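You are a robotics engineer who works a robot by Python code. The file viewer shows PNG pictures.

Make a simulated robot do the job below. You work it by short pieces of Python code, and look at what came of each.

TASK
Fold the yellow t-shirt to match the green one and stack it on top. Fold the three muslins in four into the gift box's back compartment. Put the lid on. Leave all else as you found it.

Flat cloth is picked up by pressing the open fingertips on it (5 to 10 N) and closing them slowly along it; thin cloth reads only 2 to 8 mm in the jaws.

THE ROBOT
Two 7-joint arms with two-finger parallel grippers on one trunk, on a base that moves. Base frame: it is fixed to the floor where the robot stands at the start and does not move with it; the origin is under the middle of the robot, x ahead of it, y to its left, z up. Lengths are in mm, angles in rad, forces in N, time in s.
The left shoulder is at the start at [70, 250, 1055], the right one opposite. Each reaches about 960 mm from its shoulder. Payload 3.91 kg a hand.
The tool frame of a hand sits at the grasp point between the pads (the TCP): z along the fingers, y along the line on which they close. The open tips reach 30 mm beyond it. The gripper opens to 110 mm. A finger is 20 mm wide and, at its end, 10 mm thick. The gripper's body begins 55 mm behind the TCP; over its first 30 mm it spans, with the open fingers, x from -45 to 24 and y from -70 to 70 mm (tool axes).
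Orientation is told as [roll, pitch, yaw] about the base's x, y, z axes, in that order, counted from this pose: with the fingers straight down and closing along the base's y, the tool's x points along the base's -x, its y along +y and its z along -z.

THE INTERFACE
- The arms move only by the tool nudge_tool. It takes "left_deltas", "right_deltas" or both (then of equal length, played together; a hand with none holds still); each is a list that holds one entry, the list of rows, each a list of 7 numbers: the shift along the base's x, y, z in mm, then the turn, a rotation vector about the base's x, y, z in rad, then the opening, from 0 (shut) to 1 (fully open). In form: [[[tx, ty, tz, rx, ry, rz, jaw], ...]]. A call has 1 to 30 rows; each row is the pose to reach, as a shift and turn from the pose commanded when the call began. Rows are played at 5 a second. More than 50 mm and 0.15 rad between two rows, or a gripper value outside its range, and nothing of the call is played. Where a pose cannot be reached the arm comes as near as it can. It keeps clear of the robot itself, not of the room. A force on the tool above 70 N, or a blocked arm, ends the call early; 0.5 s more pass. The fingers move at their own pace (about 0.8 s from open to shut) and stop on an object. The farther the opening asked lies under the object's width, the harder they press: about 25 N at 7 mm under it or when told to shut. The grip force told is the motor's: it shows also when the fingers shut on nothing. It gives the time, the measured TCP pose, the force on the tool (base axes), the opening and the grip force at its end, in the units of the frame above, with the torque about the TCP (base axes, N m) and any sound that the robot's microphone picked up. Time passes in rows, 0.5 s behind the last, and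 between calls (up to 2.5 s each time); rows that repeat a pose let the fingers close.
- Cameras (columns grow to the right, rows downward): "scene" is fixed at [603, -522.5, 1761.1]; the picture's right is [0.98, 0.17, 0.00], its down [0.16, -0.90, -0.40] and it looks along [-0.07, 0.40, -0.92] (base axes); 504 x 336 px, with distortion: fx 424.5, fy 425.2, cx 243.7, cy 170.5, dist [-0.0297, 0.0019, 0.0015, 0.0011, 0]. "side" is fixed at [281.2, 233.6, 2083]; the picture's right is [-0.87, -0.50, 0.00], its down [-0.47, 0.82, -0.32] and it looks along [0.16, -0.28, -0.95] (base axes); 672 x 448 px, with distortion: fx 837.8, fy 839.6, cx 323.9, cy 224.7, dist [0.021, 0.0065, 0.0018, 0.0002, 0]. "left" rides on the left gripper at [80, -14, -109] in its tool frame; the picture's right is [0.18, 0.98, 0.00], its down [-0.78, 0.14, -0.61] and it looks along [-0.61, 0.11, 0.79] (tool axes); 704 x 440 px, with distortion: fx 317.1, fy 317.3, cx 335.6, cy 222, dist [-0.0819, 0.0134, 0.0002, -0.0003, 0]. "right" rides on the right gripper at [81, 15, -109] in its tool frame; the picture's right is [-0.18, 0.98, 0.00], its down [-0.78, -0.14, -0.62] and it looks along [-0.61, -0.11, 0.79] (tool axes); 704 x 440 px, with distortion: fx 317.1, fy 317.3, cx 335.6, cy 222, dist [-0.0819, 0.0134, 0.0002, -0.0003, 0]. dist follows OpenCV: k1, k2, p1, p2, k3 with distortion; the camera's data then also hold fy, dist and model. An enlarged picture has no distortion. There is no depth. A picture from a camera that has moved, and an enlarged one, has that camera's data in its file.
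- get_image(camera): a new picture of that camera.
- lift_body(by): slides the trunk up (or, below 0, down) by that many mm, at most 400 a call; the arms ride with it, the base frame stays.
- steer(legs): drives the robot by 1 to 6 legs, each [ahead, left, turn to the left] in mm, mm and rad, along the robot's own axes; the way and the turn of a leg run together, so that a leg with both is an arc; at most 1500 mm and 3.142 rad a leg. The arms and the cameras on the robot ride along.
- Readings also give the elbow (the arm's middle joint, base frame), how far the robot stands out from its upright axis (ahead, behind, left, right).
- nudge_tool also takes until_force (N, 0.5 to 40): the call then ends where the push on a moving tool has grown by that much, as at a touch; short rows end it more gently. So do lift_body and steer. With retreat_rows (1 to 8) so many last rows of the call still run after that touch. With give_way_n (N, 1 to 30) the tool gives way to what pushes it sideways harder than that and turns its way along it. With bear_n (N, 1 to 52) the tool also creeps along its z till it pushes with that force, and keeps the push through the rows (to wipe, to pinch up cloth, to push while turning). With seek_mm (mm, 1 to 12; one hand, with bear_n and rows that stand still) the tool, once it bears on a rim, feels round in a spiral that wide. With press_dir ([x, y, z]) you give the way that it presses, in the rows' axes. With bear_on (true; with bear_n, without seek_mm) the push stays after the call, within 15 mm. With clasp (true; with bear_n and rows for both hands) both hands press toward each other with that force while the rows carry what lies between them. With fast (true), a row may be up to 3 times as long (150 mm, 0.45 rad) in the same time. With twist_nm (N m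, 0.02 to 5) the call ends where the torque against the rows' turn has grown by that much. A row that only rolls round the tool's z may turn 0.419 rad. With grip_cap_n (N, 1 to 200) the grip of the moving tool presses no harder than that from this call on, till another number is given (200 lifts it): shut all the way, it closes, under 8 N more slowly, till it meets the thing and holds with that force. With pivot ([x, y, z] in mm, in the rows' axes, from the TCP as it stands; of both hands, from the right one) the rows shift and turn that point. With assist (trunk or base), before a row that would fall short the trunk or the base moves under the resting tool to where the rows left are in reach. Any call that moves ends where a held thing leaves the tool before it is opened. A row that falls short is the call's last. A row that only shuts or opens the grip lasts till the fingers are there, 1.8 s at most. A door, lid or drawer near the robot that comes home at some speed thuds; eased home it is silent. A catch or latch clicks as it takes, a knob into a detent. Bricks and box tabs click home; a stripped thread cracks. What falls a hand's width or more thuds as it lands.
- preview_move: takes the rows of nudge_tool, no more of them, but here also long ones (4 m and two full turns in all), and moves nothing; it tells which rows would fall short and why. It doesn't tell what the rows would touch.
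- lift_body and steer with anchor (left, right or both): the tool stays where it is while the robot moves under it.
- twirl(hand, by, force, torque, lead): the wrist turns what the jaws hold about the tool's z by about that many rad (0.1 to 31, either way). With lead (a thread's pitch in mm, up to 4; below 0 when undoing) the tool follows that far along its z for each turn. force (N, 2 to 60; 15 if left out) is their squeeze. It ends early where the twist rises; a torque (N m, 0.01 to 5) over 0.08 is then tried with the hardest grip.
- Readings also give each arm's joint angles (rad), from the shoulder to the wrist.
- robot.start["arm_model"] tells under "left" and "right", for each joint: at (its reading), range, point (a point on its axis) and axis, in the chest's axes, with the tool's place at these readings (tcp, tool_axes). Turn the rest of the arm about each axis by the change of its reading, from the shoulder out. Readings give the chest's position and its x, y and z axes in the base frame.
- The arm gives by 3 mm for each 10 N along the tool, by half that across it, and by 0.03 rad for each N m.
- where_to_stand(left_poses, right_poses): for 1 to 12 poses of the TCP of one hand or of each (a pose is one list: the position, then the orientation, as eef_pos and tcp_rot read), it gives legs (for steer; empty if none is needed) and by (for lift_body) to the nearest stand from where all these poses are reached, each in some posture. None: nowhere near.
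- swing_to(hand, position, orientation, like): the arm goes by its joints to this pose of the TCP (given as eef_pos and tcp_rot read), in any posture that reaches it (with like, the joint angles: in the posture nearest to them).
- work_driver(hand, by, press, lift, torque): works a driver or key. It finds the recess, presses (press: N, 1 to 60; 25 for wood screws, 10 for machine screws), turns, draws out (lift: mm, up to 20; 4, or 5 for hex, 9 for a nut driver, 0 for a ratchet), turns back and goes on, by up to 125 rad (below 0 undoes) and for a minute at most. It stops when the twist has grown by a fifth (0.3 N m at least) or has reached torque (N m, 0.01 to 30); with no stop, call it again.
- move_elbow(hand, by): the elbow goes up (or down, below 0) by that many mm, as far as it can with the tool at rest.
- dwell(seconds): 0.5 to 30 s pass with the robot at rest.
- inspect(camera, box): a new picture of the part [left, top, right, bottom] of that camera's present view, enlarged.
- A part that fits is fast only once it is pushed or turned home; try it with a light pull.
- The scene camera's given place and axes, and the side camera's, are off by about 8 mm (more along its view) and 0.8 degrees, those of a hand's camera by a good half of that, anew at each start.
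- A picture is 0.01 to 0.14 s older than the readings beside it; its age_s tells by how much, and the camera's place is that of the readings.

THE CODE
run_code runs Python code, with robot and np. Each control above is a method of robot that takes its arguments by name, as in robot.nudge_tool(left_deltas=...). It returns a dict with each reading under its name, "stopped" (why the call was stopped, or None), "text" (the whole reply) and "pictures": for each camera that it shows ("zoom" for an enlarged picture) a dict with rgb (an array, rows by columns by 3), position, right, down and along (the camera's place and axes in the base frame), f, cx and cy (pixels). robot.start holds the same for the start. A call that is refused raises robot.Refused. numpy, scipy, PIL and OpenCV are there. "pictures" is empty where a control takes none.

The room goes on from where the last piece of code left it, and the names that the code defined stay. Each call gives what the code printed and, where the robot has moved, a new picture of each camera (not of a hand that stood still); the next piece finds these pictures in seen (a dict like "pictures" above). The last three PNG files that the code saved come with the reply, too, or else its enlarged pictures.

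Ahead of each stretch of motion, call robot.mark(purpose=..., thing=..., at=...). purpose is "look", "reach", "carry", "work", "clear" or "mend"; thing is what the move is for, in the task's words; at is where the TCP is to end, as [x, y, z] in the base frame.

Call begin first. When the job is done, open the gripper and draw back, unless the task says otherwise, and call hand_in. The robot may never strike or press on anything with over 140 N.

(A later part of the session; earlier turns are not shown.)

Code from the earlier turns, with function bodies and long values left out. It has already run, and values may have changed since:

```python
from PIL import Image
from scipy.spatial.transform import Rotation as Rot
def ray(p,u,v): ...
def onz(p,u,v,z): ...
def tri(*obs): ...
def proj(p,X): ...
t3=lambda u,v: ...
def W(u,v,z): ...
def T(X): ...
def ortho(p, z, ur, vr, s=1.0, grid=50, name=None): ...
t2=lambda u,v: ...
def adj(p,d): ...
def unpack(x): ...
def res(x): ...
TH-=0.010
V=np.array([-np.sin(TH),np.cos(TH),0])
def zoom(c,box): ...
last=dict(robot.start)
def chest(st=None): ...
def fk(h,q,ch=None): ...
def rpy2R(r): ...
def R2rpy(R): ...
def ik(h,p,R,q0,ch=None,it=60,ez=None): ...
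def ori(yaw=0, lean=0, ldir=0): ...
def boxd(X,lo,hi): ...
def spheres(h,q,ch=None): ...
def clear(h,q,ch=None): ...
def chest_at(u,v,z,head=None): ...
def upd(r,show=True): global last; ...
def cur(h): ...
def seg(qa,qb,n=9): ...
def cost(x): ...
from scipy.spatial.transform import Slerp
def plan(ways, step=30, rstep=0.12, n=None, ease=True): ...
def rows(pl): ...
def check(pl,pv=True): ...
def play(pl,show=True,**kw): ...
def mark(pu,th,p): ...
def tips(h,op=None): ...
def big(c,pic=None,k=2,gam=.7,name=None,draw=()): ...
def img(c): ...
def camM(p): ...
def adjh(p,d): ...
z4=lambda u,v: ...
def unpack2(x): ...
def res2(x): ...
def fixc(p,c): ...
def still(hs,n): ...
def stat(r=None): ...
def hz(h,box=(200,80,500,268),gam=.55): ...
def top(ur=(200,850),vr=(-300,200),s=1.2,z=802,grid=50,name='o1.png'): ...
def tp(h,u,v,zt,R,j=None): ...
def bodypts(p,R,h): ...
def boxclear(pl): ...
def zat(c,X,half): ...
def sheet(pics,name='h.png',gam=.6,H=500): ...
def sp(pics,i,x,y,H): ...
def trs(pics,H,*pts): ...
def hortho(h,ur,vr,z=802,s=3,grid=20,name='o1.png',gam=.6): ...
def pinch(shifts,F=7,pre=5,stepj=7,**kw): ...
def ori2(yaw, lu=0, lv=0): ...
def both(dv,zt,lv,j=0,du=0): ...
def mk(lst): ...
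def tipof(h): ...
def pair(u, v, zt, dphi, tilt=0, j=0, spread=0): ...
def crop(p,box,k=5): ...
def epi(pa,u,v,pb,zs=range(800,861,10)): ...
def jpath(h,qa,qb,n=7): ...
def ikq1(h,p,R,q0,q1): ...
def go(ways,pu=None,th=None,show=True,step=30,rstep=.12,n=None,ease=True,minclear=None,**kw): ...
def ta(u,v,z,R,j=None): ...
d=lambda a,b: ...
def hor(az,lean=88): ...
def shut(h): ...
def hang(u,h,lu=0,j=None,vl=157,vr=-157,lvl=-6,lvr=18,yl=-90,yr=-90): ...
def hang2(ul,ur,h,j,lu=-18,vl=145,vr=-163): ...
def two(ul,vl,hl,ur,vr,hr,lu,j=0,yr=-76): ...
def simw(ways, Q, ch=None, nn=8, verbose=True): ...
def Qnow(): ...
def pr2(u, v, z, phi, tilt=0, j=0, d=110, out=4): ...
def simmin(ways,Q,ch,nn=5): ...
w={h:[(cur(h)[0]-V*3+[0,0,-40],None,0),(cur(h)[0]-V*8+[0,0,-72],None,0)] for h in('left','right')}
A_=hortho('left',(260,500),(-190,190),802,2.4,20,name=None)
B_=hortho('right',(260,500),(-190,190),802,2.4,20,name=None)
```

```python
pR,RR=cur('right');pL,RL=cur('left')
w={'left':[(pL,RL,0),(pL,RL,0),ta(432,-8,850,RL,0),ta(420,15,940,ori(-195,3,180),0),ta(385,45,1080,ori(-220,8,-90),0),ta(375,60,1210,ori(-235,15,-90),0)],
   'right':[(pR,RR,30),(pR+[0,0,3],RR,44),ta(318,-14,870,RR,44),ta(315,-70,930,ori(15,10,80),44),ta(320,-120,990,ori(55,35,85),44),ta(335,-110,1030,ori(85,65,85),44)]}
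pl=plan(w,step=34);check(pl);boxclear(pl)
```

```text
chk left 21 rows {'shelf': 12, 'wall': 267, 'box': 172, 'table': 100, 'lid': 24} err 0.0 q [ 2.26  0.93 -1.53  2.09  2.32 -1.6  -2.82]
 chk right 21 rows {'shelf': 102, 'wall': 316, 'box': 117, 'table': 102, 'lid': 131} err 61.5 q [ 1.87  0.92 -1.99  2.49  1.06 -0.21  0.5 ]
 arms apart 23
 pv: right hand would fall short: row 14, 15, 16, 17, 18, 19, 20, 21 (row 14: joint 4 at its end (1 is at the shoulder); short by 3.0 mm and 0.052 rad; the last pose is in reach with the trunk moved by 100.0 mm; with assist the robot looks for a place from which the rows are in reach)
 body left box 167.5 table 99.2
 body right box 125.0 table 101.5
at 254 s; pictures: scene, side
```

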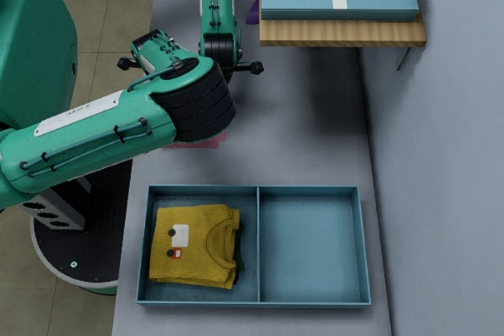

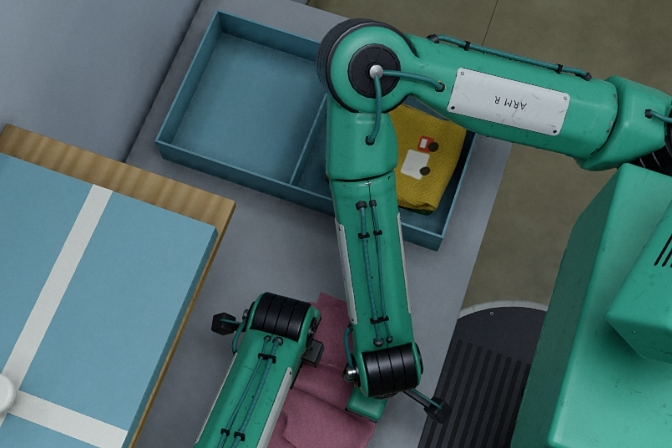

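```python
w={'left':[(pL,RL,0),(pL,RL,0),ta(432,-8,850,RL,0),ta(410,25,940,ori(-195,3,180),0),ta(375,55,1080,ori(-220,8,-90),0),ta(375,60,1210,ori(-232,15,-90),0)],
   'right':[(pR,RR,30),(pR+[0,0,3],RR,44),ta(318,-14,870,RR,44),ta(325,-90,925,ori(15,10,80),44),ta(375,-130,970,ori(55,30,85),44),ta(405,-120,1000,ori(85,52,88),44)]}
pl=plan(w,step=34);t=check(pl);boxclear(pl)
if 'every' in t:
    mark('mend','pink muslin',w['left'][-1][0]);play(pl)
    pics=[zat('scene',W(375,40,1030),110),zat('side',W(375,20,1030),170),img('right')];sheet(pics,H=420)
```

```text
chk left 19 rows {'shelf': 25, 'wall': 267, 'box': 172, 'table': 100, 'lid': 37} err 0.0 q [ 2.27  0.93 -1.55  2.09  2.32 -1.59 -2.77]
 chk right 19 rows {'shelf': 102, 'wall': 316, 'box': 126, 'table': 102, 'lid': 131} err 0.0 q [ 1.79  0.86 -1.85  2.31  1.78 -0.49 -0.18]
 arms apart 15
 pv: every row is in reach
 body left box 167.5 table 99.2
 body right box 131.2 table 101.7
L uvz [ 375.1   67.3 1239.4] z [ 0.   -0.25 -0.97] x [ 0.62 -0.76  0.2 ] F [ 0.7 -0.2 -0.4] op 2.3 g 24.9 
   q [ 2.28  0.93 -1.54  2.1   2.33 -1.6  -2.76] elb [ 252.  448. 1311.] [149, 360, 457, 310, 128]
R uvz [ 404.1 -143.6 1019.1] z [ 0.03  0.79 -0.61] x [-0.07 -0.61 -0.79] F [-0.6  0.4  0.1] op 44.1 g 0.1 
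   q [ 1.79  0.86 -1.84  2.32  1.76 -0.5  -0.15] elb [ 326. -653. 1200.] [111, 347, 129, 200, 157]
chest [  -9. -111. 1145.] t 259.4
at 260 s; pictures: scene, right, left, side, h.png
```

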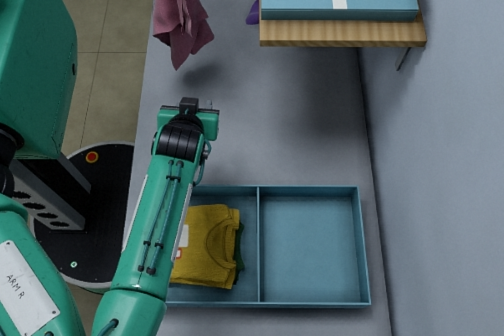

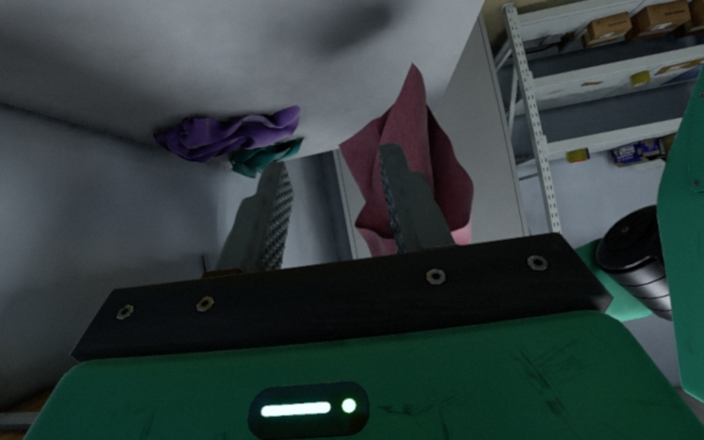

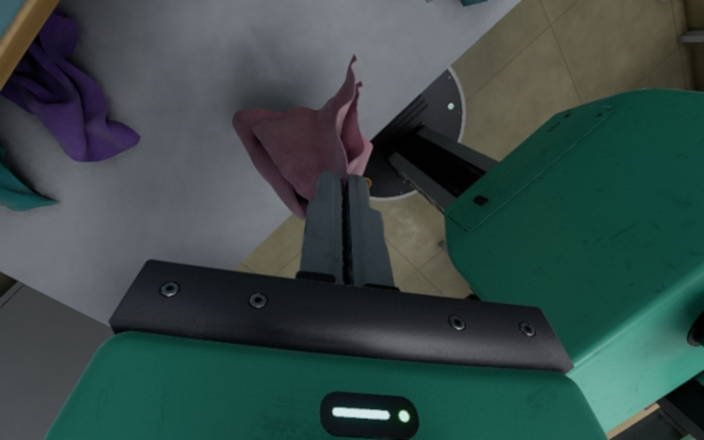

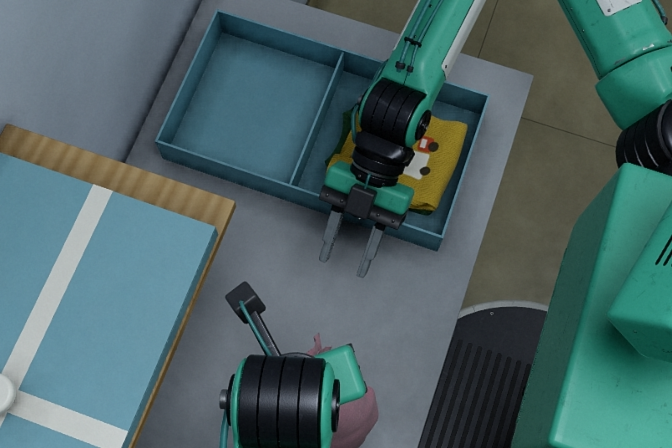

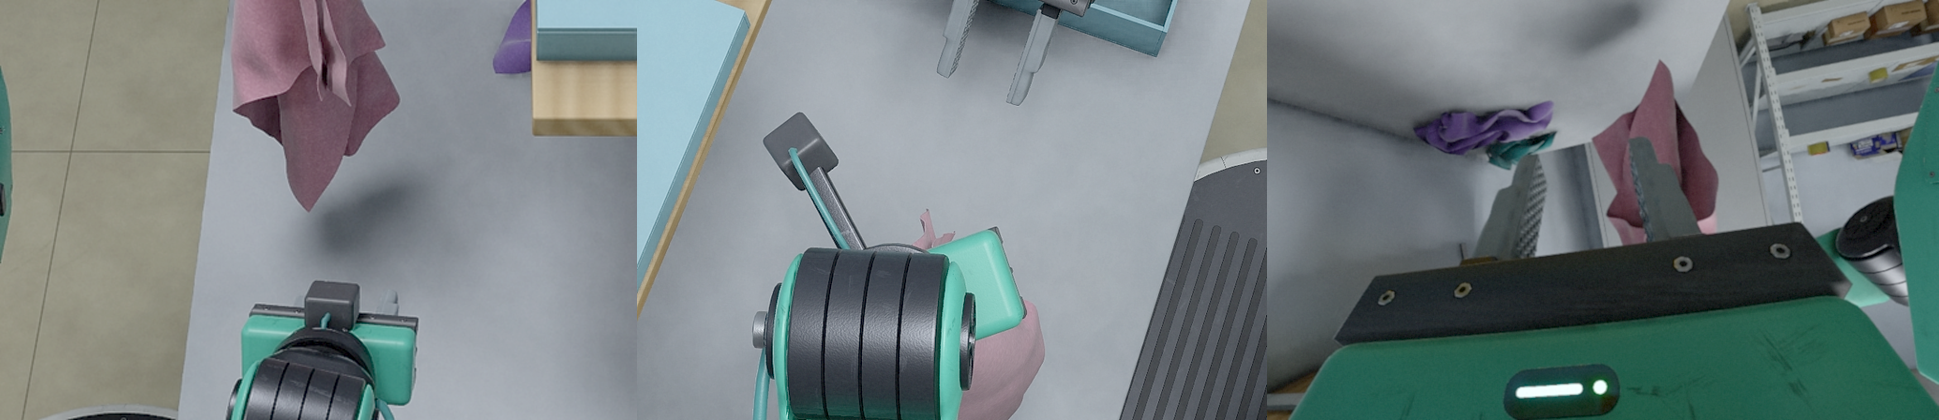

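```python
pics=[zoom('scene',[145,0,235,60]),zat('side',W(380,-5,1060),45),zoom('left',[270,35,430,195])];sheet(pics,H=460,gam=.6)
for p in pics: print(p['rgb'].shape)
```

```text
(332, 504, 3)
(448, 672, 3)
(442, 704, 3)
at 263 s; pictures: none, as the robot has not moved
```

View /tmp/h.png

```text
The path /tmp/h.png does not exist. Please provide a valid path.
```

```python
import os;print(os.getcwd())
pics=[zoom('scene',[145,0,235,60]),zat('side',W(380,-5,1060),45),zoom('left',[270,35,430,135])];sheet(pics,H=440,gam=.6,name='o1.png')
```

```text
/workdir/runs/start0
at 263 s; pictures: none, as the robot has not moved
```

```python
sheet(pics,H=420,gam=.6,name='o1.png')
```

```text
at 263 s; pictures: o1.png
```

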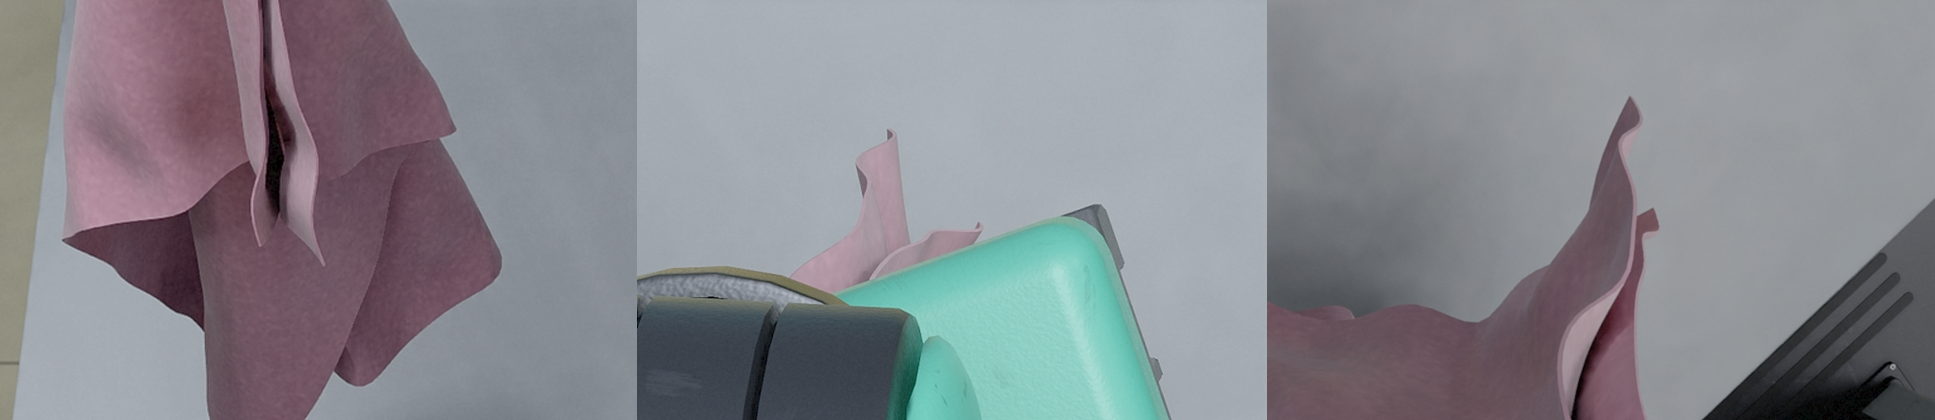

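```python
print(trs(pics,420,(324,265),(890,129),(1631,96)))
print(trs(pics,420,(261,246),(980,223),(1655,208)))
print('tip',T(tipof('left')))
print(trs(pics,420,(318,170),(857,162),(1620,142)))
print(trs(pics,420,(281,212),(905,228),(1590,210)))
```

```text
(array([ 394.2,  -13.3, 1076.8]), [1.7, 1.0, 2.3])
(array([ 374.2,   -3.8, 1074.3]), [2.0, 1.2, 2.6])
tip [ 375.17   59.66 1210.39]
(array([ 394.9,   -1.4, 1103.4]), [1.7, 1.7, 2.9])
(array([ 383.6,    4.7, 1079.8]), [1.5, 2.8, 2.3])
at 263 s; pictures: none, as the robot has not moved
```

```python
Rg=ori(92,70,92);tipg=W(382,17,1076)
pre=tipg-Rg[:,2]*62
w={'right':[(pre-30*Rg[:,2],Rg,44),(tipg-30*Rg[:,2]-Rg[:,2]*12,Rg,44)]}
pl=plan(w,step=30);t=check(pl);boxclear(pl)
if 'every' in t:
    mark('reach','pink muslin',w['right'][-1][0]);play(pl)
    pics=[zoom('scene',[145,0,235,60]),zoom('right',[230,90,450,227]),zoom('left',[270,35,430,135])];sheet(pics,H=400,gam=.6,name='o1.png')
```

```text
chk right 7 rows {'shelf': 70, 'wall': 347, 'box': 141, 'table': 212, 'lid': 82} err 0.0 q [ 1.92  0.55 -1.91  2.25  1.51 -0.05  0.21]
 arms apart 187
 pv: every row is in reach
 body right box 145.8 table 213.8
L uvz [ 375.2   67.8 1239.8] z [ 0.   -0.25 -0.97] x [ 0.62 -0.76  0.2 ] F [0.7 0.2 0.2] op 2.3 g 25.1 
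   q [ 2.28  0.93 -1.54  2.1   2.33 -1.6  -2.76] elb [ 252.  448. 1311.] [149, 360, 458, 310, 128]
R uvz [ 382.9  -22.5 1089.7] z [-0.04  0.94 -0.34] x [ 0.01 -0.34 -0.94] F [-1.1  0.5  0.1] op 44.1 g 0.0 
   q [ 1.87  0.57 -1.84  2.26  1.47 -0.11  0.24] elb [ 390. -562. 1242.] [74, 361, 177, 226, 85]
chest [  -9. -110. 1145.] t 265.7
at 266 s; pictures: scene, right, side, o1.png
```

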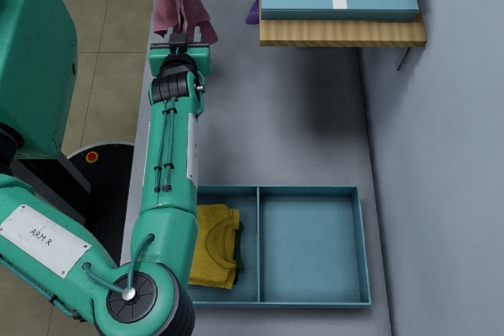

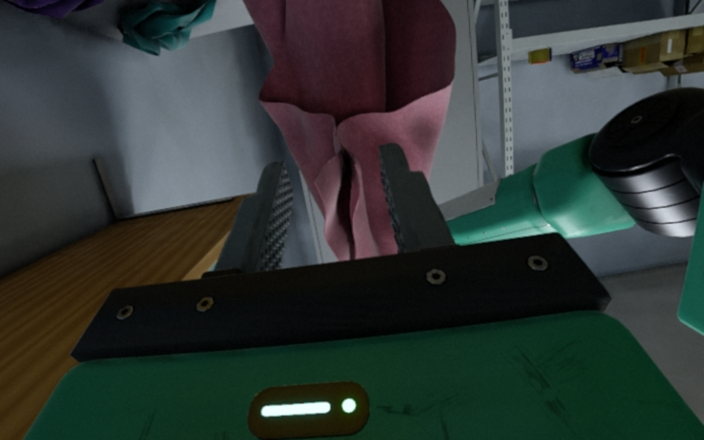

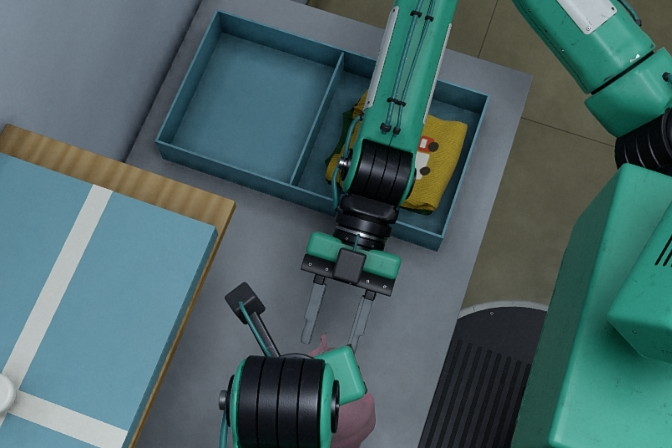

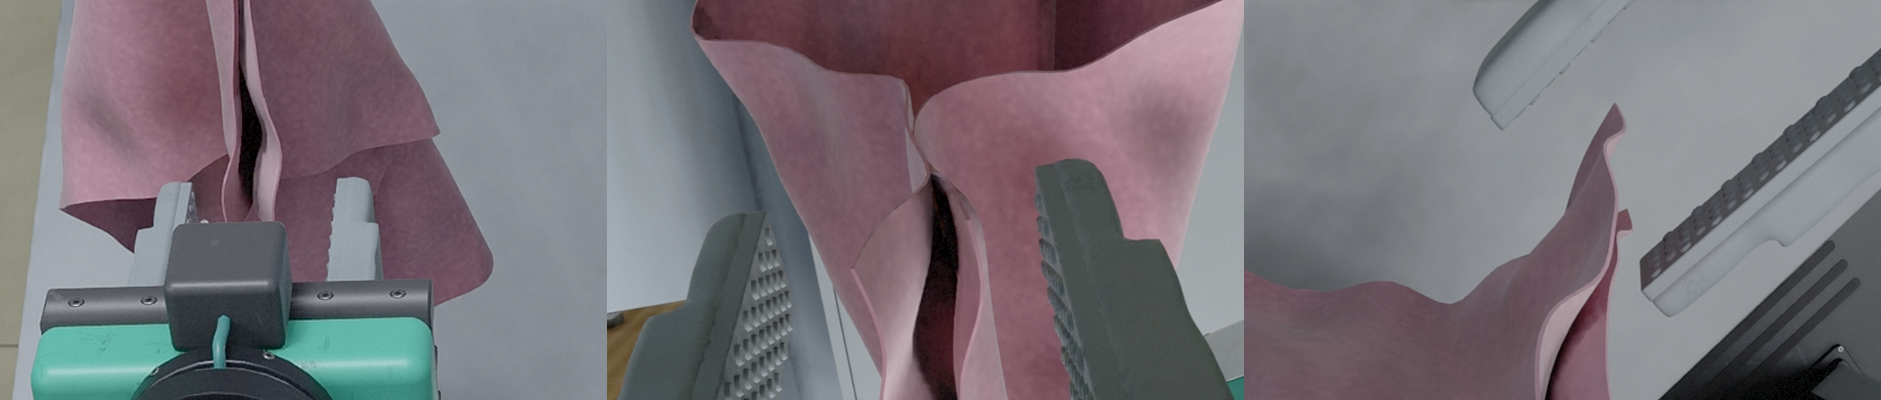

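```python
def intool(h,Xt):
    p,R=cur(h);return (R.T@(W(*Xt)-p)).round(1)
for pts in(((852,268),(1615,103)),((975,215),(1628,209))):
    X,e=trs(pics,400,*pts);print(X,e,intool('right',X))
```

```text
[ 388.5  -15.6 1080.3] [1.3, 1.3] [ 6.6 -5.9  9.4]
[ 369.5   -4.7 1077.3] [1.2, 1.2] [ 5.4 12.6 21.4]
at 266 s; pictures: none, as the robot has not moved
```

```python
Rg=ori(68,70,68);cm=W(379,-10.2,1078.8)
tcp=cm-Rg@[7,0,7]
for X in([388.5,-15.6,1080.3],[369.5,-4.7,1077.3]): print((Rg.T@(W(*X)-tcp)).round(1))
w={'right':[(tcp,Rg,38)]}
pl=plan(w,step=20,rstep=.11);t=check(pl)
if 'every' in t:
    pl['right']+= [(tcp,Rg,28),(tcp,Rg,16),(tcp,Rg,0),(tcp,Rg,0)]
    mark('reach','pink muslin',tcp);play(pl)
    pics=[zoom('scene',[145,0,235,60]),zoom('right',[230,90,450,227]),zoom('left',[270,35,430,135])];sheet(pics,H=400,gam=.6,name='o1.png')
```

```text
[  6.1 -10.8   5.1]
[ 7.9 10.9  9. ]
 chk right 5 rows {'shelf': 75, 'wall': 334, 'box': 150, 'table': 220, 'lid': 86} err 0.0 q [ 1.41  0.48 -1.4   2.42  0.61 -0.89  1.01]
 arms apart 173
 pv: every row is in reach
L uvz [ 375.1   68.2 1239.9] z [-0.   -0.26 -0.97] x [ 0.62 -0.76  0.2 ] F [ 0.6  0.  -0.5] op 2.3 g 24.9 
   q [ 2.28  0.94 -1.54  2.1   2.33 -1.6  -2.77] elb [ 253.  448. 1312.] [149, 361, 459, 311, 127]
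R uvz [ 377.5  -13.6 1088.2] z [ 0.35  0.87 -0.35] x [-0.13 -0.32 -0.94] F [-1.   0.1 -0.1] op 2.3 g 25.4 
   q [ 1.41  0.48 -1.4   2.42  0.6  -0.9   1.02] elb [ 416. -528. 1093.] [108, 333, 152, 223, 119]
chest [  -9. -110. 1147.] t 270.2
at 270 s; pictures: scene, right, side, o1.png
```

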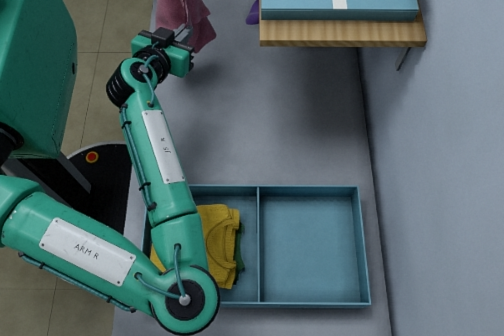

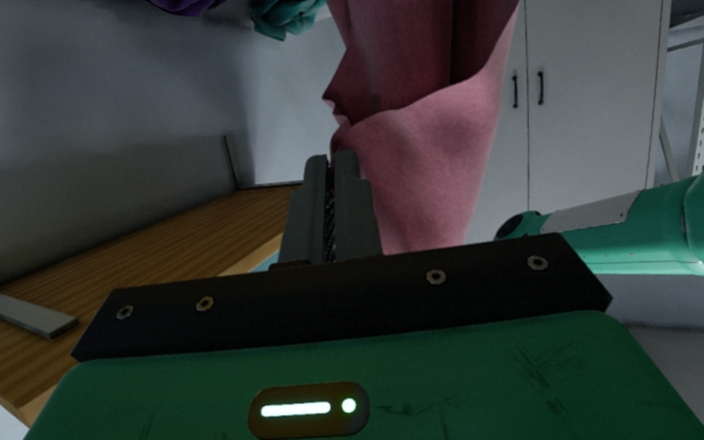

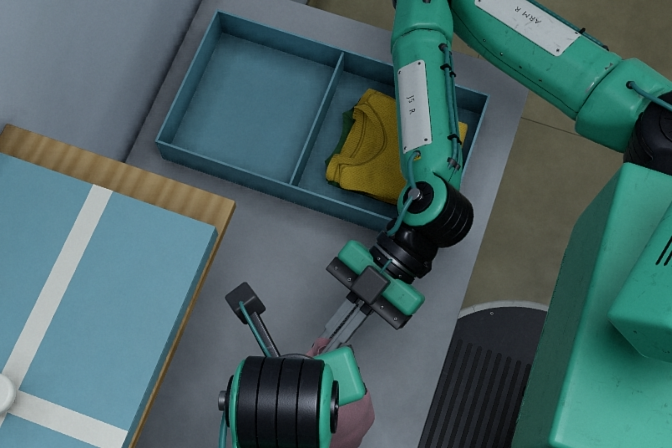

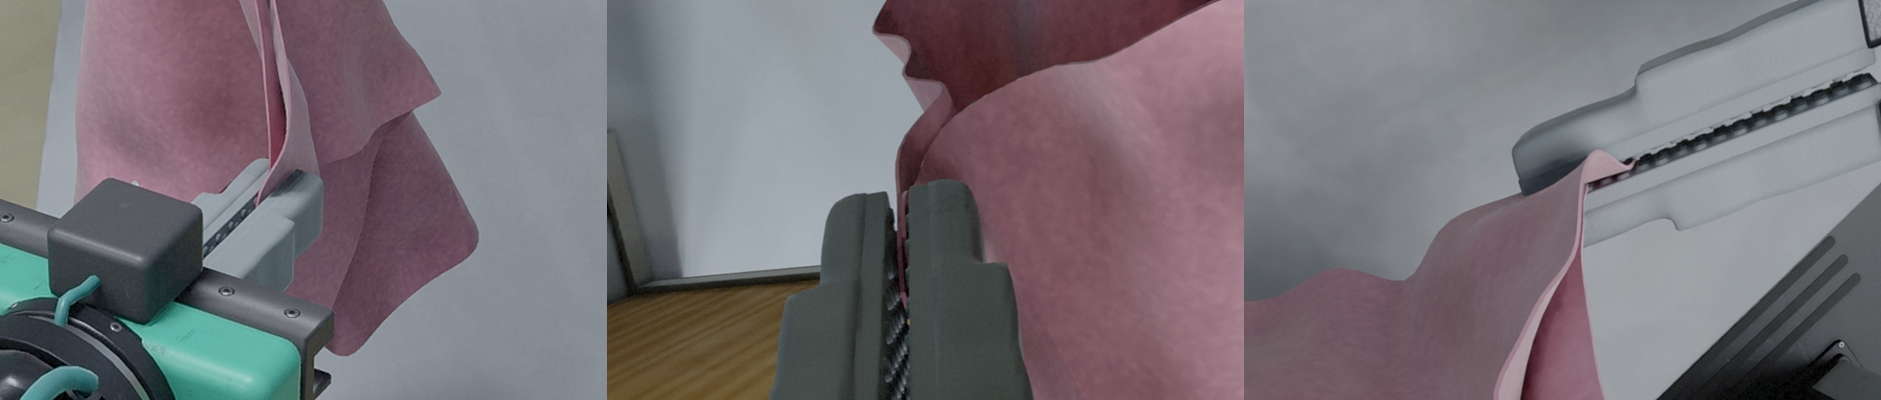

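```python
print(np.linalg.norm(tipof('left')-tipof('right')))
def arc(a,d=137,c=(385,66,1215)):
    return (c[0],c[1]-d*np.sin(np.radians(a)),c[2]-d*np.cos(np.radians(a)))
w={'left':[ta(379,62,1212,ori2(-222,0,-18),0),ta(383,65,1214,ori2(-210,0,-20),0),ta(385,66,1215,ori2(-198,0,-22),0)],
   'right':[ta(*arc(42,138,(386,62,1212)),ori(78,52,80),0),ta(*arc(66,136,(385,65,1214)),ori(86,32,88),0),ta(*arc(90,134),ori(90,12,90),0)]}
pl=plan(w,step=28);t=check(pl)
print([round(np.linalg.norm((a[0]+30*a[1][:,2])-(b[0]+30*b[1][:,2]))) for a,b in zip(pl['left'],pl['right'])])
```

```text
142.07650611426757
 chk left 11 rows {'shelf': 143, 'wall': 324, 'box': 459, 'table': 311, 'lid': 122} err 0.0 q [ 2.32  1.   -1.64  2.08  2.36 -1.5  -2.28]
 chk right 11 rows {'shelf': 82, 'wall': 336, 'box': 173, 'table': 233, 'lid': 88} err 0.0 q [ 2.15  0.34 -1.41  1.84  2.19 -1.52  0.02]
 arms apart 82
 pv: every row is in reach
[141, 140, 139, 138, 138, 138, 137, 134, 133, 133, 134]
at 270 s; pictures: scene, side
```

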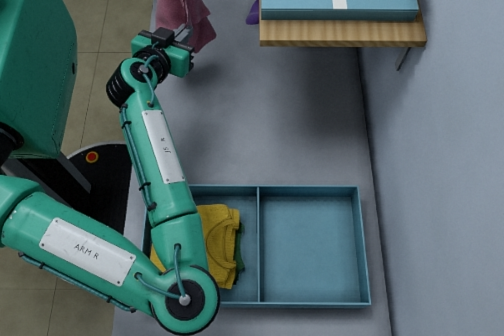

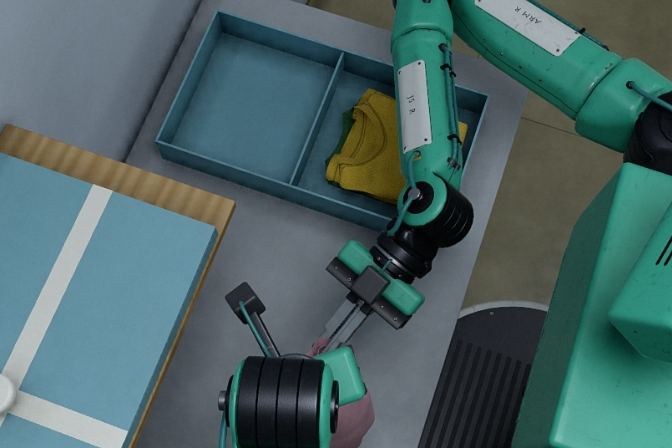

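```python
w={'left':[ta(382,54,1214,ori2(-222,0,-18),0),ta(392,38,1220,ori2(-210,0,-20),0),ta(400,27,1225,ori2(-198,0,-22),0)],
   'right':[ta(*arc(42,139,(389,54,1214)),ori(78,52,80),0),ta(*arc(66,137,(394,38,1220)),ori(86,32,88),0),ta(*arc(90,135,(400,27,1225)),ori(90,12,90),0)]}
pl=plan(w,step=28);t=check(pl)
print([round(np.linalg.norm((a[0]+30*a[1][:,2])-(b[0]+30*b[1][:,2]))) for a,b in zip(pl['left'],pl['right'])])
if 'every' in t:
    mark('work','pink muslin',w['right'][-1][0]);play(pl)
    pics=[zat('scene',W(400,-40,1030),90),img('right'),img('left')];sheet(pics,H=400,gam=.6,name='o1.png')
```

```text
chk left 11 rows {'shelf': 142, 'wall': 309, 'box': 459, 'table': 311, 'lid': 120} err 0.0 q [ 2.32  0.89 -1.64  2.02  2.36 -1.45 -2.24]
 chk right 11 rows {'shelf': 79, 'wall': 336, 'box': 174, 'table': 233, 'lid': 92} err 0.0 q [ 2.15  0.44 -1.42  1.85  2.21 -1.57 -0.05]
 arms apart 83
 pv: every row is in reach
[142, 141, 140, 139, 139, 139, 138, 135, 135, 135, 135]
L uvz [ 400.2   38.  1252.6] z [-0.   -0.37 -0.93] x [ 0.95 -0.29  0.11] F [ 0.4 -0.1 -0.3] op 2.3 g 24.8 
   q [ 2.32  0.89 -1.62  2.02  2.37 -1.46 -2.23] elb [ 258.  436. 1326.] [147, 314, 458, 310, 125]
R uvz [ 400.2 -114.8 1254.4] z [-0.    0.21 -0.98] x [ 0.   -0.98 -0.21] F [-0.4  0.1 -0.3] op 2.3 g 25.6 
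   q [ 2.12  0.43 -1.38  1.85  2.2  -1.59 -0.03] elb [ 370. -512. 1344.] [151, 352, 282, 311, 133]
chest [  -9. -110. 1145.] t 272.9
at 273 s; pictures: scene, right, left, side, o1.png
```

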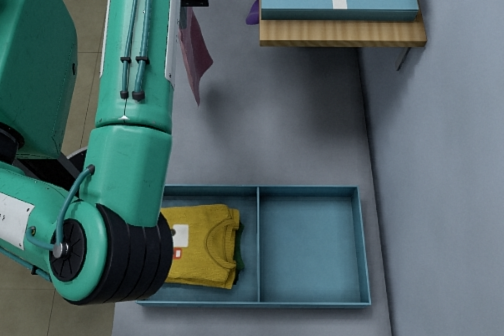

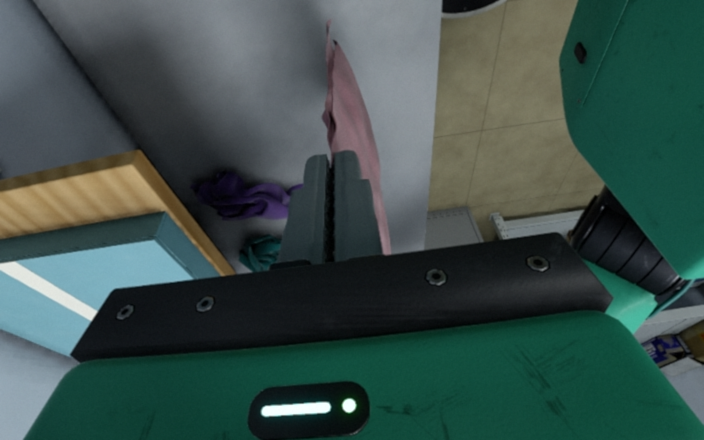

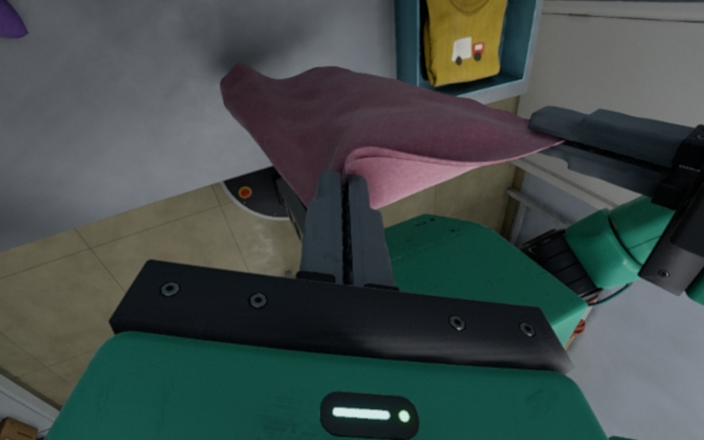

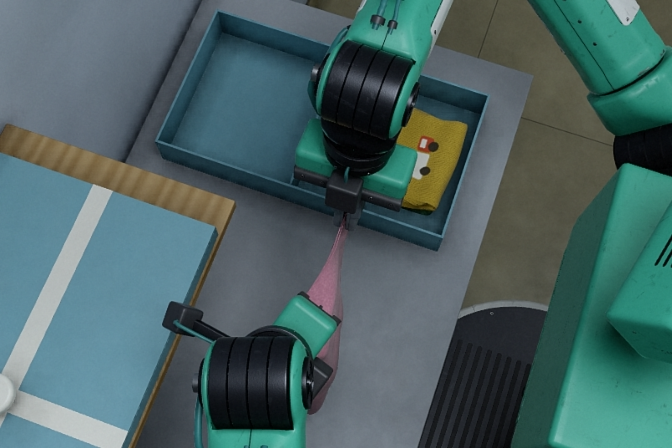

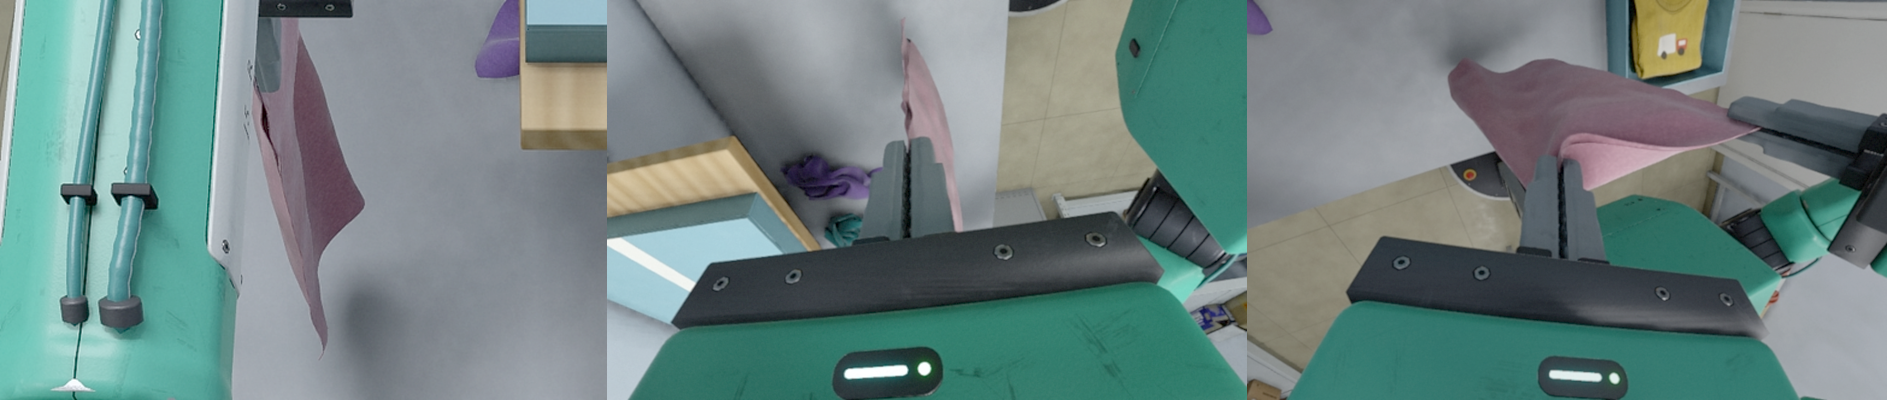

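```python
pics=[zoom('scene',[160,45,250,105+0]),zoom('right',[270,0,400,81]),zoom('left',[200,40,400,165])];sheet(pics,H=400,gam=.6,name='o1.png')
pics2=[zoom('scene',[160,55,250,115])];sheet(pics2,H=400,gam=.6,name='o2.png')
```

```text
at 274 s; pictures: o1.png, o2.png
```

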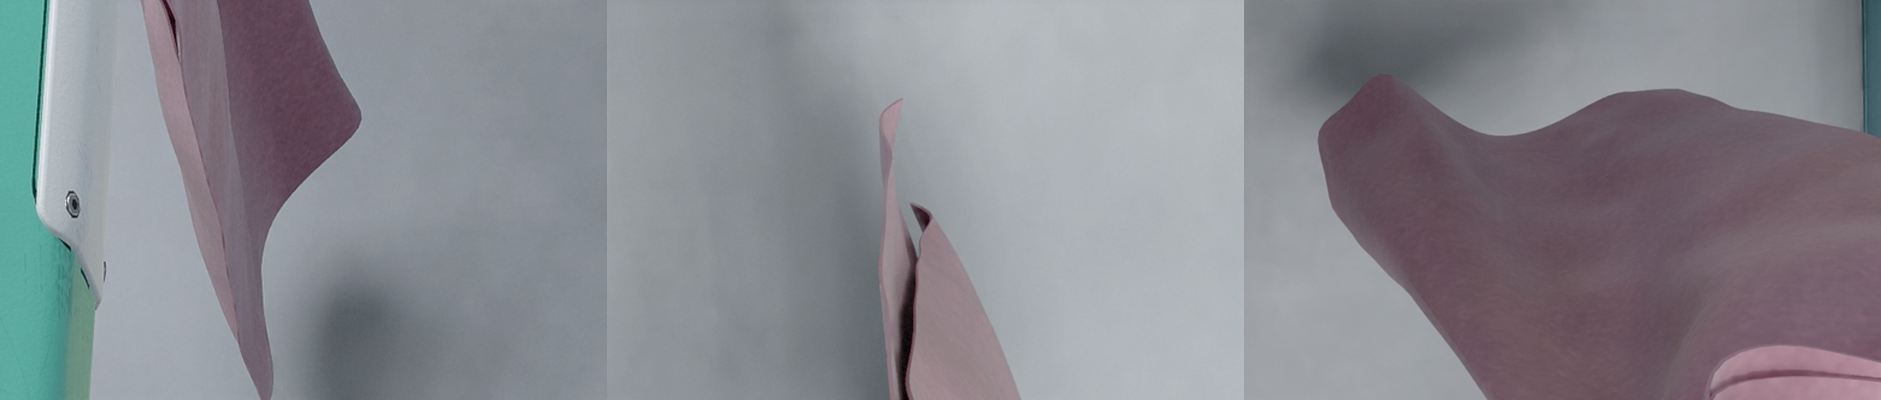

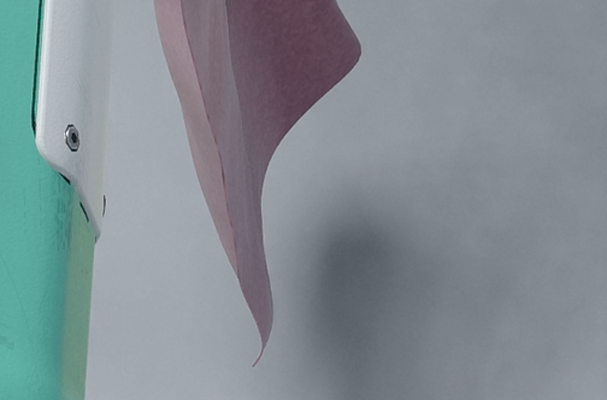

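```python
X,e=tri(sp(pics2,0,253,367,400),sp(pics,1,902,99,400));print('open1',T(X).round(),e)
X,e=tri(sp(pics2,0,238,278,400),sp(pics,1,911,204,400));print('open2',T(X).round(),e)
print('fold',trs(pics,400,(360,122),(1382,74)))
print(T(tipof('left')),T(tipof('right')))
```

```text
open1 [395. -75. 897.] [0.9, 0.9]
open2 [395. -65. 941.] [2.3, 2.3]
fold (array([429.5,  30.8, 937.2]), [2.0, 2.0])
[ 400.15   26.84 1224.76] [ 400.11 -108.43 1225.09]
at 274 s; pictures: none, as the robot has not moved
```

```python
VC=-382.5
def zl(u,h,lul,lur,lvl=-15,lvr=10,yl=-195,du=0,d=135,j=0,vc=None,fl=803):
    vc=VC if vc is None else vc
    return (ta(u+du,vc-3+d/2,fl+h,ori2(yl,lul,lvl),j),ta(u,vc-3-d/2,fl+h+1.5,ori2(90,lur,lvr),j))
ZL=[zl(560,420,10,10,-20),zl(705,385,25,20),zl(712,325,25,20),zl(704,295,25,20),zl(672,263,22,15),zl(614,207,18,10),zl(558,142,12,5),zl(600,100,10,0,-12),zl(660,55,12,0,-10,du=10),zl(700,14,15,0,-10,du=22)]
def simall(ways,Q,ch,nn=4):
    Q=dict(Q);m={};em={h:0 for h in ways};q4=9
    for k in range(len(ways['left'])):
        for h in ways:
            p0,R0=fk(h,Q[h],ch)[:2];p,R,j=ways[h][k]
            for a in np.linspace(0,1,nn+1)[1:]:
                Q[h],e=ik(h,p0+(p-p0)*a,Slerp([0,1],Rot.from_matrix([R0,R]))(a).as_matrix(),Q[h],ch,it=20);em[h]=max(em[h],round(e));q4=min(q4,Q[h][3])
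                for kk,v in clear(h,Q[h],ch).items(): m[kk]=min(m.get(kk,1e9),v)
    return min(m['shelf'],m['lid']),m['wall'],m['box'],em['left'],em['right'],round(q4,2)
for bu in(-30,-60,-90):
    print(bu,[(bv,simall(mk(ZL),Qnow(),chest_at(bu,bv,1146))) for bv in(-420,-455,-490)])
```

```text
-30 [(-420, (-16, 27, 14, 0, 0, np.float64(1.04))), (-455, (-8, 27, 14, 0, 0, np.float64(0.98))), (-490, (1, 27, 14, 0, 0, np.float64(0.91)))]
-60 [(-420, (-1, 27, 14, 0, 0, np.float64(0.86))), (-455, (6, 27, 14, 0, 0, np.float64(0.79))), (-490, (16, 27, 14, 0, 0, np.float64(0.7)))]
-90 [(-420, (15, 27, 14, 0, 0, np.float64(0.62))), (-455, (23, 27, 14, 0, 0, np.float64(0.51))), (-490, (31, 27, 14, 0, 0, np.float64(0.34)))]
at 274 s; pictures: none, as the robot has not moved
```

```python
Q0=Qnow()
def qel(h,dz,Q=None):
    q=np.array((Q or Q0)[h]);t,Rt,P,A=fk(h,q)
    z0=P[3][2]
    for a in np.linspace(0,1,8)[1:]: q,e=ik(h,t,Rt,q,ez=z0+dz*a,it=40)
    return q,e,T(fk(h,q)[2][3]).round()
for dz in(-150,-80,0,60,100,140): print(dz,qel('left',dz))
for dz in(0,60,110):
  Qx=dict(Q0,left=qel('left',dz)[0])
  for hd in(0,10):
    print(dz,hd,[((bu,bv),simall(mk(ZL),Qx,chest_at(bu,bv,1146,TH+np.radians(hd)))) for bu,bv in((-60,-455),(-60,-520))])
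```

```text
-150 (array([ 1.62,  0.67, -0.74,  2.02,  2.09, -1.92, -1.88]), np.float64(0.009474482303168403), array([ 379.,  378., 1176.]))
-80 (array([ 1.9 ,  0.83, -1.12,  2.02,  2.2 , -1.69, -2.04]), np.float64(0.0006236151542815901), array([ 323.,  422., 1246.]))
0 (array([ 2.32,  0.89, -1.62,  2.02,  2.37, -1.46, -2.23]), np.float64(8.453944233729014e-14), array([ 257.,  436., 1326.]))
60 (array([ 2.63,  0.84, -2.01,  2.03,  2.52, -1.32, -2.41]), np.float64(0.00025107728385111454), array([ 205.,  424., 1386.]))
100 (array([ 2.81,  0.76, -2.25,  2.03,  2.65, -1.23, -2.55]), np.float64(0.0023416604622601084), array([ 169.,  402., 1426.]))
140 (array([ 2.95,  0.64, -2.46,  2.03,  2.81, -1.16, -2.73]), np.float64(11.68619642317433), array([ 138.,  367., 1464.]))
0 0 [((-60, -455), (6, 27, 14, 0, 0, np.float64(0.79))), ((-60, -520), (24, 27, 14, 0, 0, np.float64(0.59)))]
0 10 [((-60, -455), (29, 27, 14, 0, 0, np.float64(0.89))), ((-60, -520), (45, 27, 14, 0, 0, np.float64(0.92)))]
60 0 [((-60, -455), (9, 27, 14, 0, 0, np.float64(0.79))), ((-60, -520), (26, 27, 14, 0, 0, np.float64(0.59)))]
60 10 [((-60, -455), (36, 27, 14, 0, 0, np.float64(0.89))), ((-60, -520), (50, 27, 14, 0, 0, np.float64(0.92)))]
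110 0 [((-60, -455), (20, 27, 14, 0, 0, np.float64(0.79))), ((-60, -520), (34, 27, 14, 0, 0, np.float64(0.59)))]
110 10 [((-60, -455), (49, 27, 14, 0, 0, np.float64(0.89))), ((-60, -520), (56, 27, 14, 4, 0, np.float64(0.92)))]
at 274 s; pictures: none, as the robot has not moved
```

```python
def basepose():
    cp,cR=chest();R0=np.array(robot.start['chest axes']).T;Rz=cR@R0.T;hd=np.arctan2(Rz[1,0],Rz[0,0])
    return T(cp),np.degrees(hd-TH)
print(basepose());print([l for l in last['text'].split('\n') if l.startswith('robot x')])
print(T(chest_at(-8,-110,1146)[0]))
def legto(u,v,hd):
    # u,v: wanted chest place (table frame), hd: heading in deg
    c,h0=basepose();d=np.array([u-c[0],v-c[1]]);th=np.radians(hd-h0);a=-np.radians(h0)-th/2
    l=np.array([[np.cos(a),-np.sin(a)],[np.sin(a),np.cos(a)]])@d/np.sinc(th/2/np.pi)
    return [float(l[0]),float(l[1]),float(th)]
c=T(chest_at(-60,-500,1146,TH+np.radians(10))[0]);leg=legto(c[0],c[1],10);print(c,leg)
```

```text
(array([  -8.8 , -110.24, 1144.6 ]), np.float64(-0.20028025505948005))
['robot x, y, heading: [9.8, -110.3, 0.161]']
[  -0.5 -107.7 1146. ]
[ -53.01 -496.43 1146.  ] [-77.13667262518898, -381.50789161260036, 0.1780284750769549]
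at 274 s; pictures: none, as the robot has not moved
```

```python
leg=legto(-55,-497,10)
mark('carry','pink muslin',W(400,-440,1254))
r=upd(robot.steer(legs=[leg]));print(basepose())
pics=[img('scene'),img('side'),img('left')];sheet(pics,H=400,gam=.7,name='o1.png')
```

```text
L uvz [ 322.  -280.5 1252. ] z [ 0.06 -0.37 -0.93] x [ 0.99 -0.12  0.11] F [ 1.  -0.3  0.1] op 2.3 g 24.8 
   q [ 2.32  0.89 -1.62  2.02  2.37 -1.46 -2.23] elb [ 111.   84. 1326.] [237, 399, 347, 356, 244]
R uvz [ 348.5 -431.  1253.9] z [-0.04  0.21 -0.98] x [ 0.17 -0.96 -0.21] F [0.1 0.4 0.1] op 2.3 g 24.4 
   q [ 2.12  0.43 -1.38  1.85  2.2  -1.59 -0.03] elb [ 388. -829. 1343.] [347, 362, 350, 330, 376]
chest [ -55. -498. 1145.] t 276.8
(array([ -55.07, -497.89, 1144.7 ]), np.float64(9.81411237718663))
at 277 s; pictures: scene, right, left, side, o1.png
```

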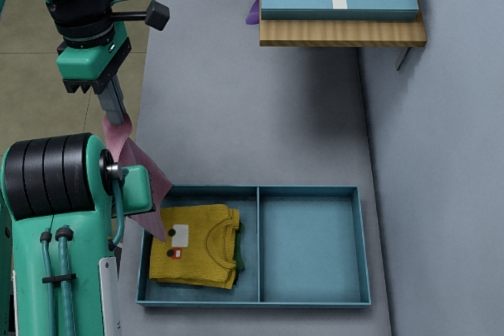

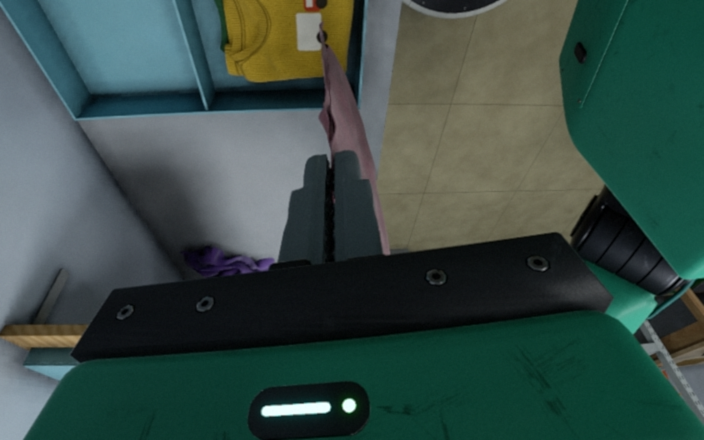

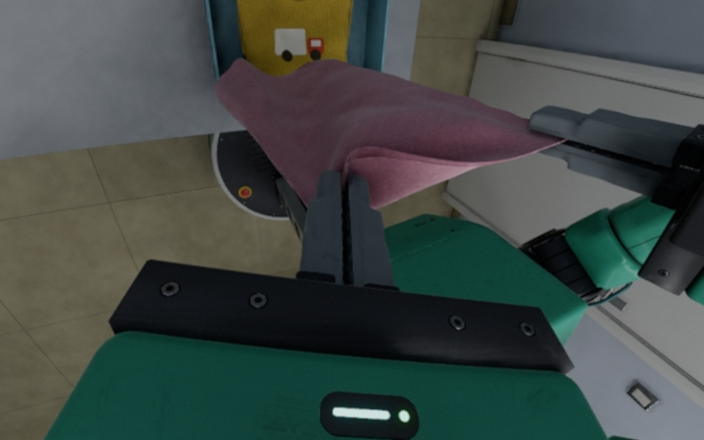

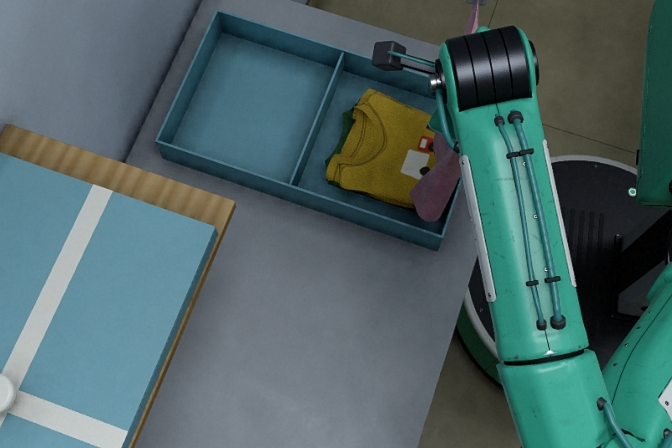

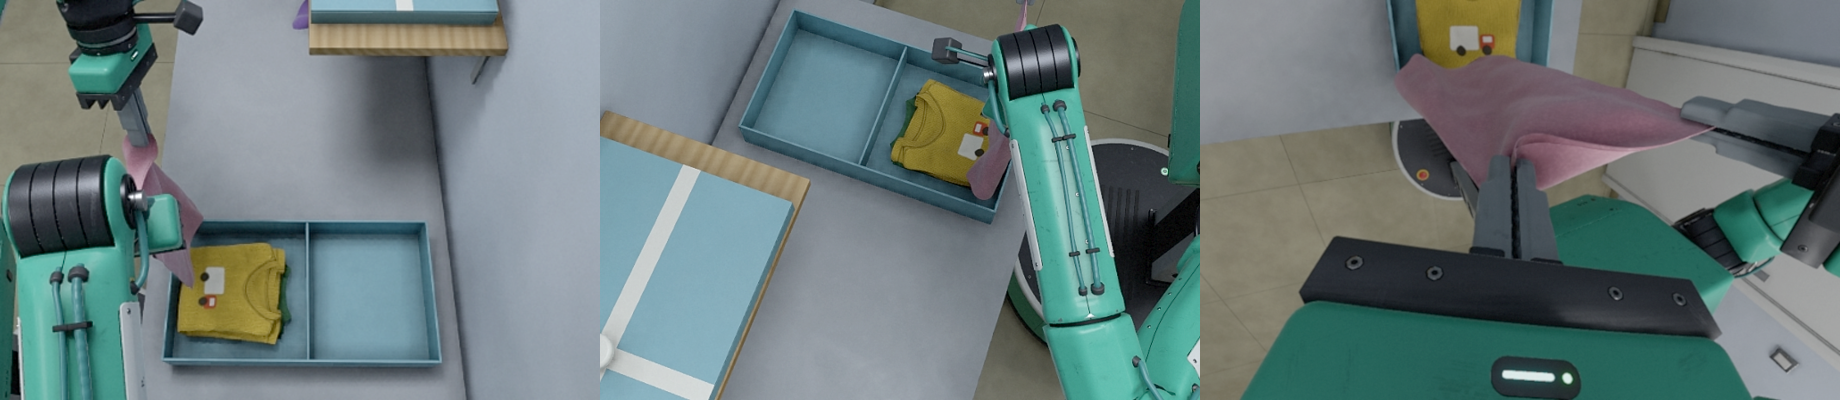

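```python
w=mk([zl(520,420,12,8,-20,yl=-192,vc=-372),zl(690,392,24,18,-18)])
pl=plan(w,step=32);t=check(pl)
print([round(np.linalg.norm((a[0]+30*a[1][:,2])-(b[0]+30*b[1][:,2]))) for a,b in zip(pl['left'],pl['right'])])
if 'every' in t:
    mark('carry','pink muslin',w['right'][-1][0]);play(pl)
    pics=[zat('scene',W(690,-382,950),100),zat('side',W(690,-382,950),130),img('right')];sheet(pics,H=400,gam=.7,name='o1.png')
```

```text
chk left 13 rows {'shelf': 131, 'wall': 85, 'box': 324, 'table': 350, 'lid': 135} err 0.0 q [ 2.02  0.34 -1.72  1.09  1.97 -1.24 -2.82]
 chk right 13 rows {'shelf': 332, 'wall': 91, 'box': 343, 'table': 330, 'lid': 368} err 0.0 q [ 1.99  0.33 -1.6   1.14  1.72 -1.52 -0.57]
 arms apart 68
 pv: every row is in reach
[135, 135, 134, 134, 135, 135, 135, 135, 135, 135, 135, 135, 135]
L uvz [ 678.2 -311.7 1221.1] z [ 0.4  -0.3  -0.87] x [ 0.87 -0.19  0.46] F [ 0.3 -0.   0.2] op 2.3 g 25.4 
   q [ 2.03  0.35 -1.72  1.12  1.97 -1.24 -2.81] elb [ 287.  -67. 1311.] [136, 89, 325, 351, 139]
R uvz [ 680.4 -460.  1224.8] z [ 0.31  0.17 -0.94] x [ 0.03 -0.99 -0.17] F [ 0.1  0.1 -0.2] op 2.3 g 25.2 
   q [ 2.    0.34 -1.59  1.16  1.72 -1.52 -0.56] elb [ 417. -789. 1303.] [336, 96, 344, 330, 373]
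chest [ -54. -500. 1145.] t 282.5
at 283 s; pictures: scene, right, left, side, o1.png
```

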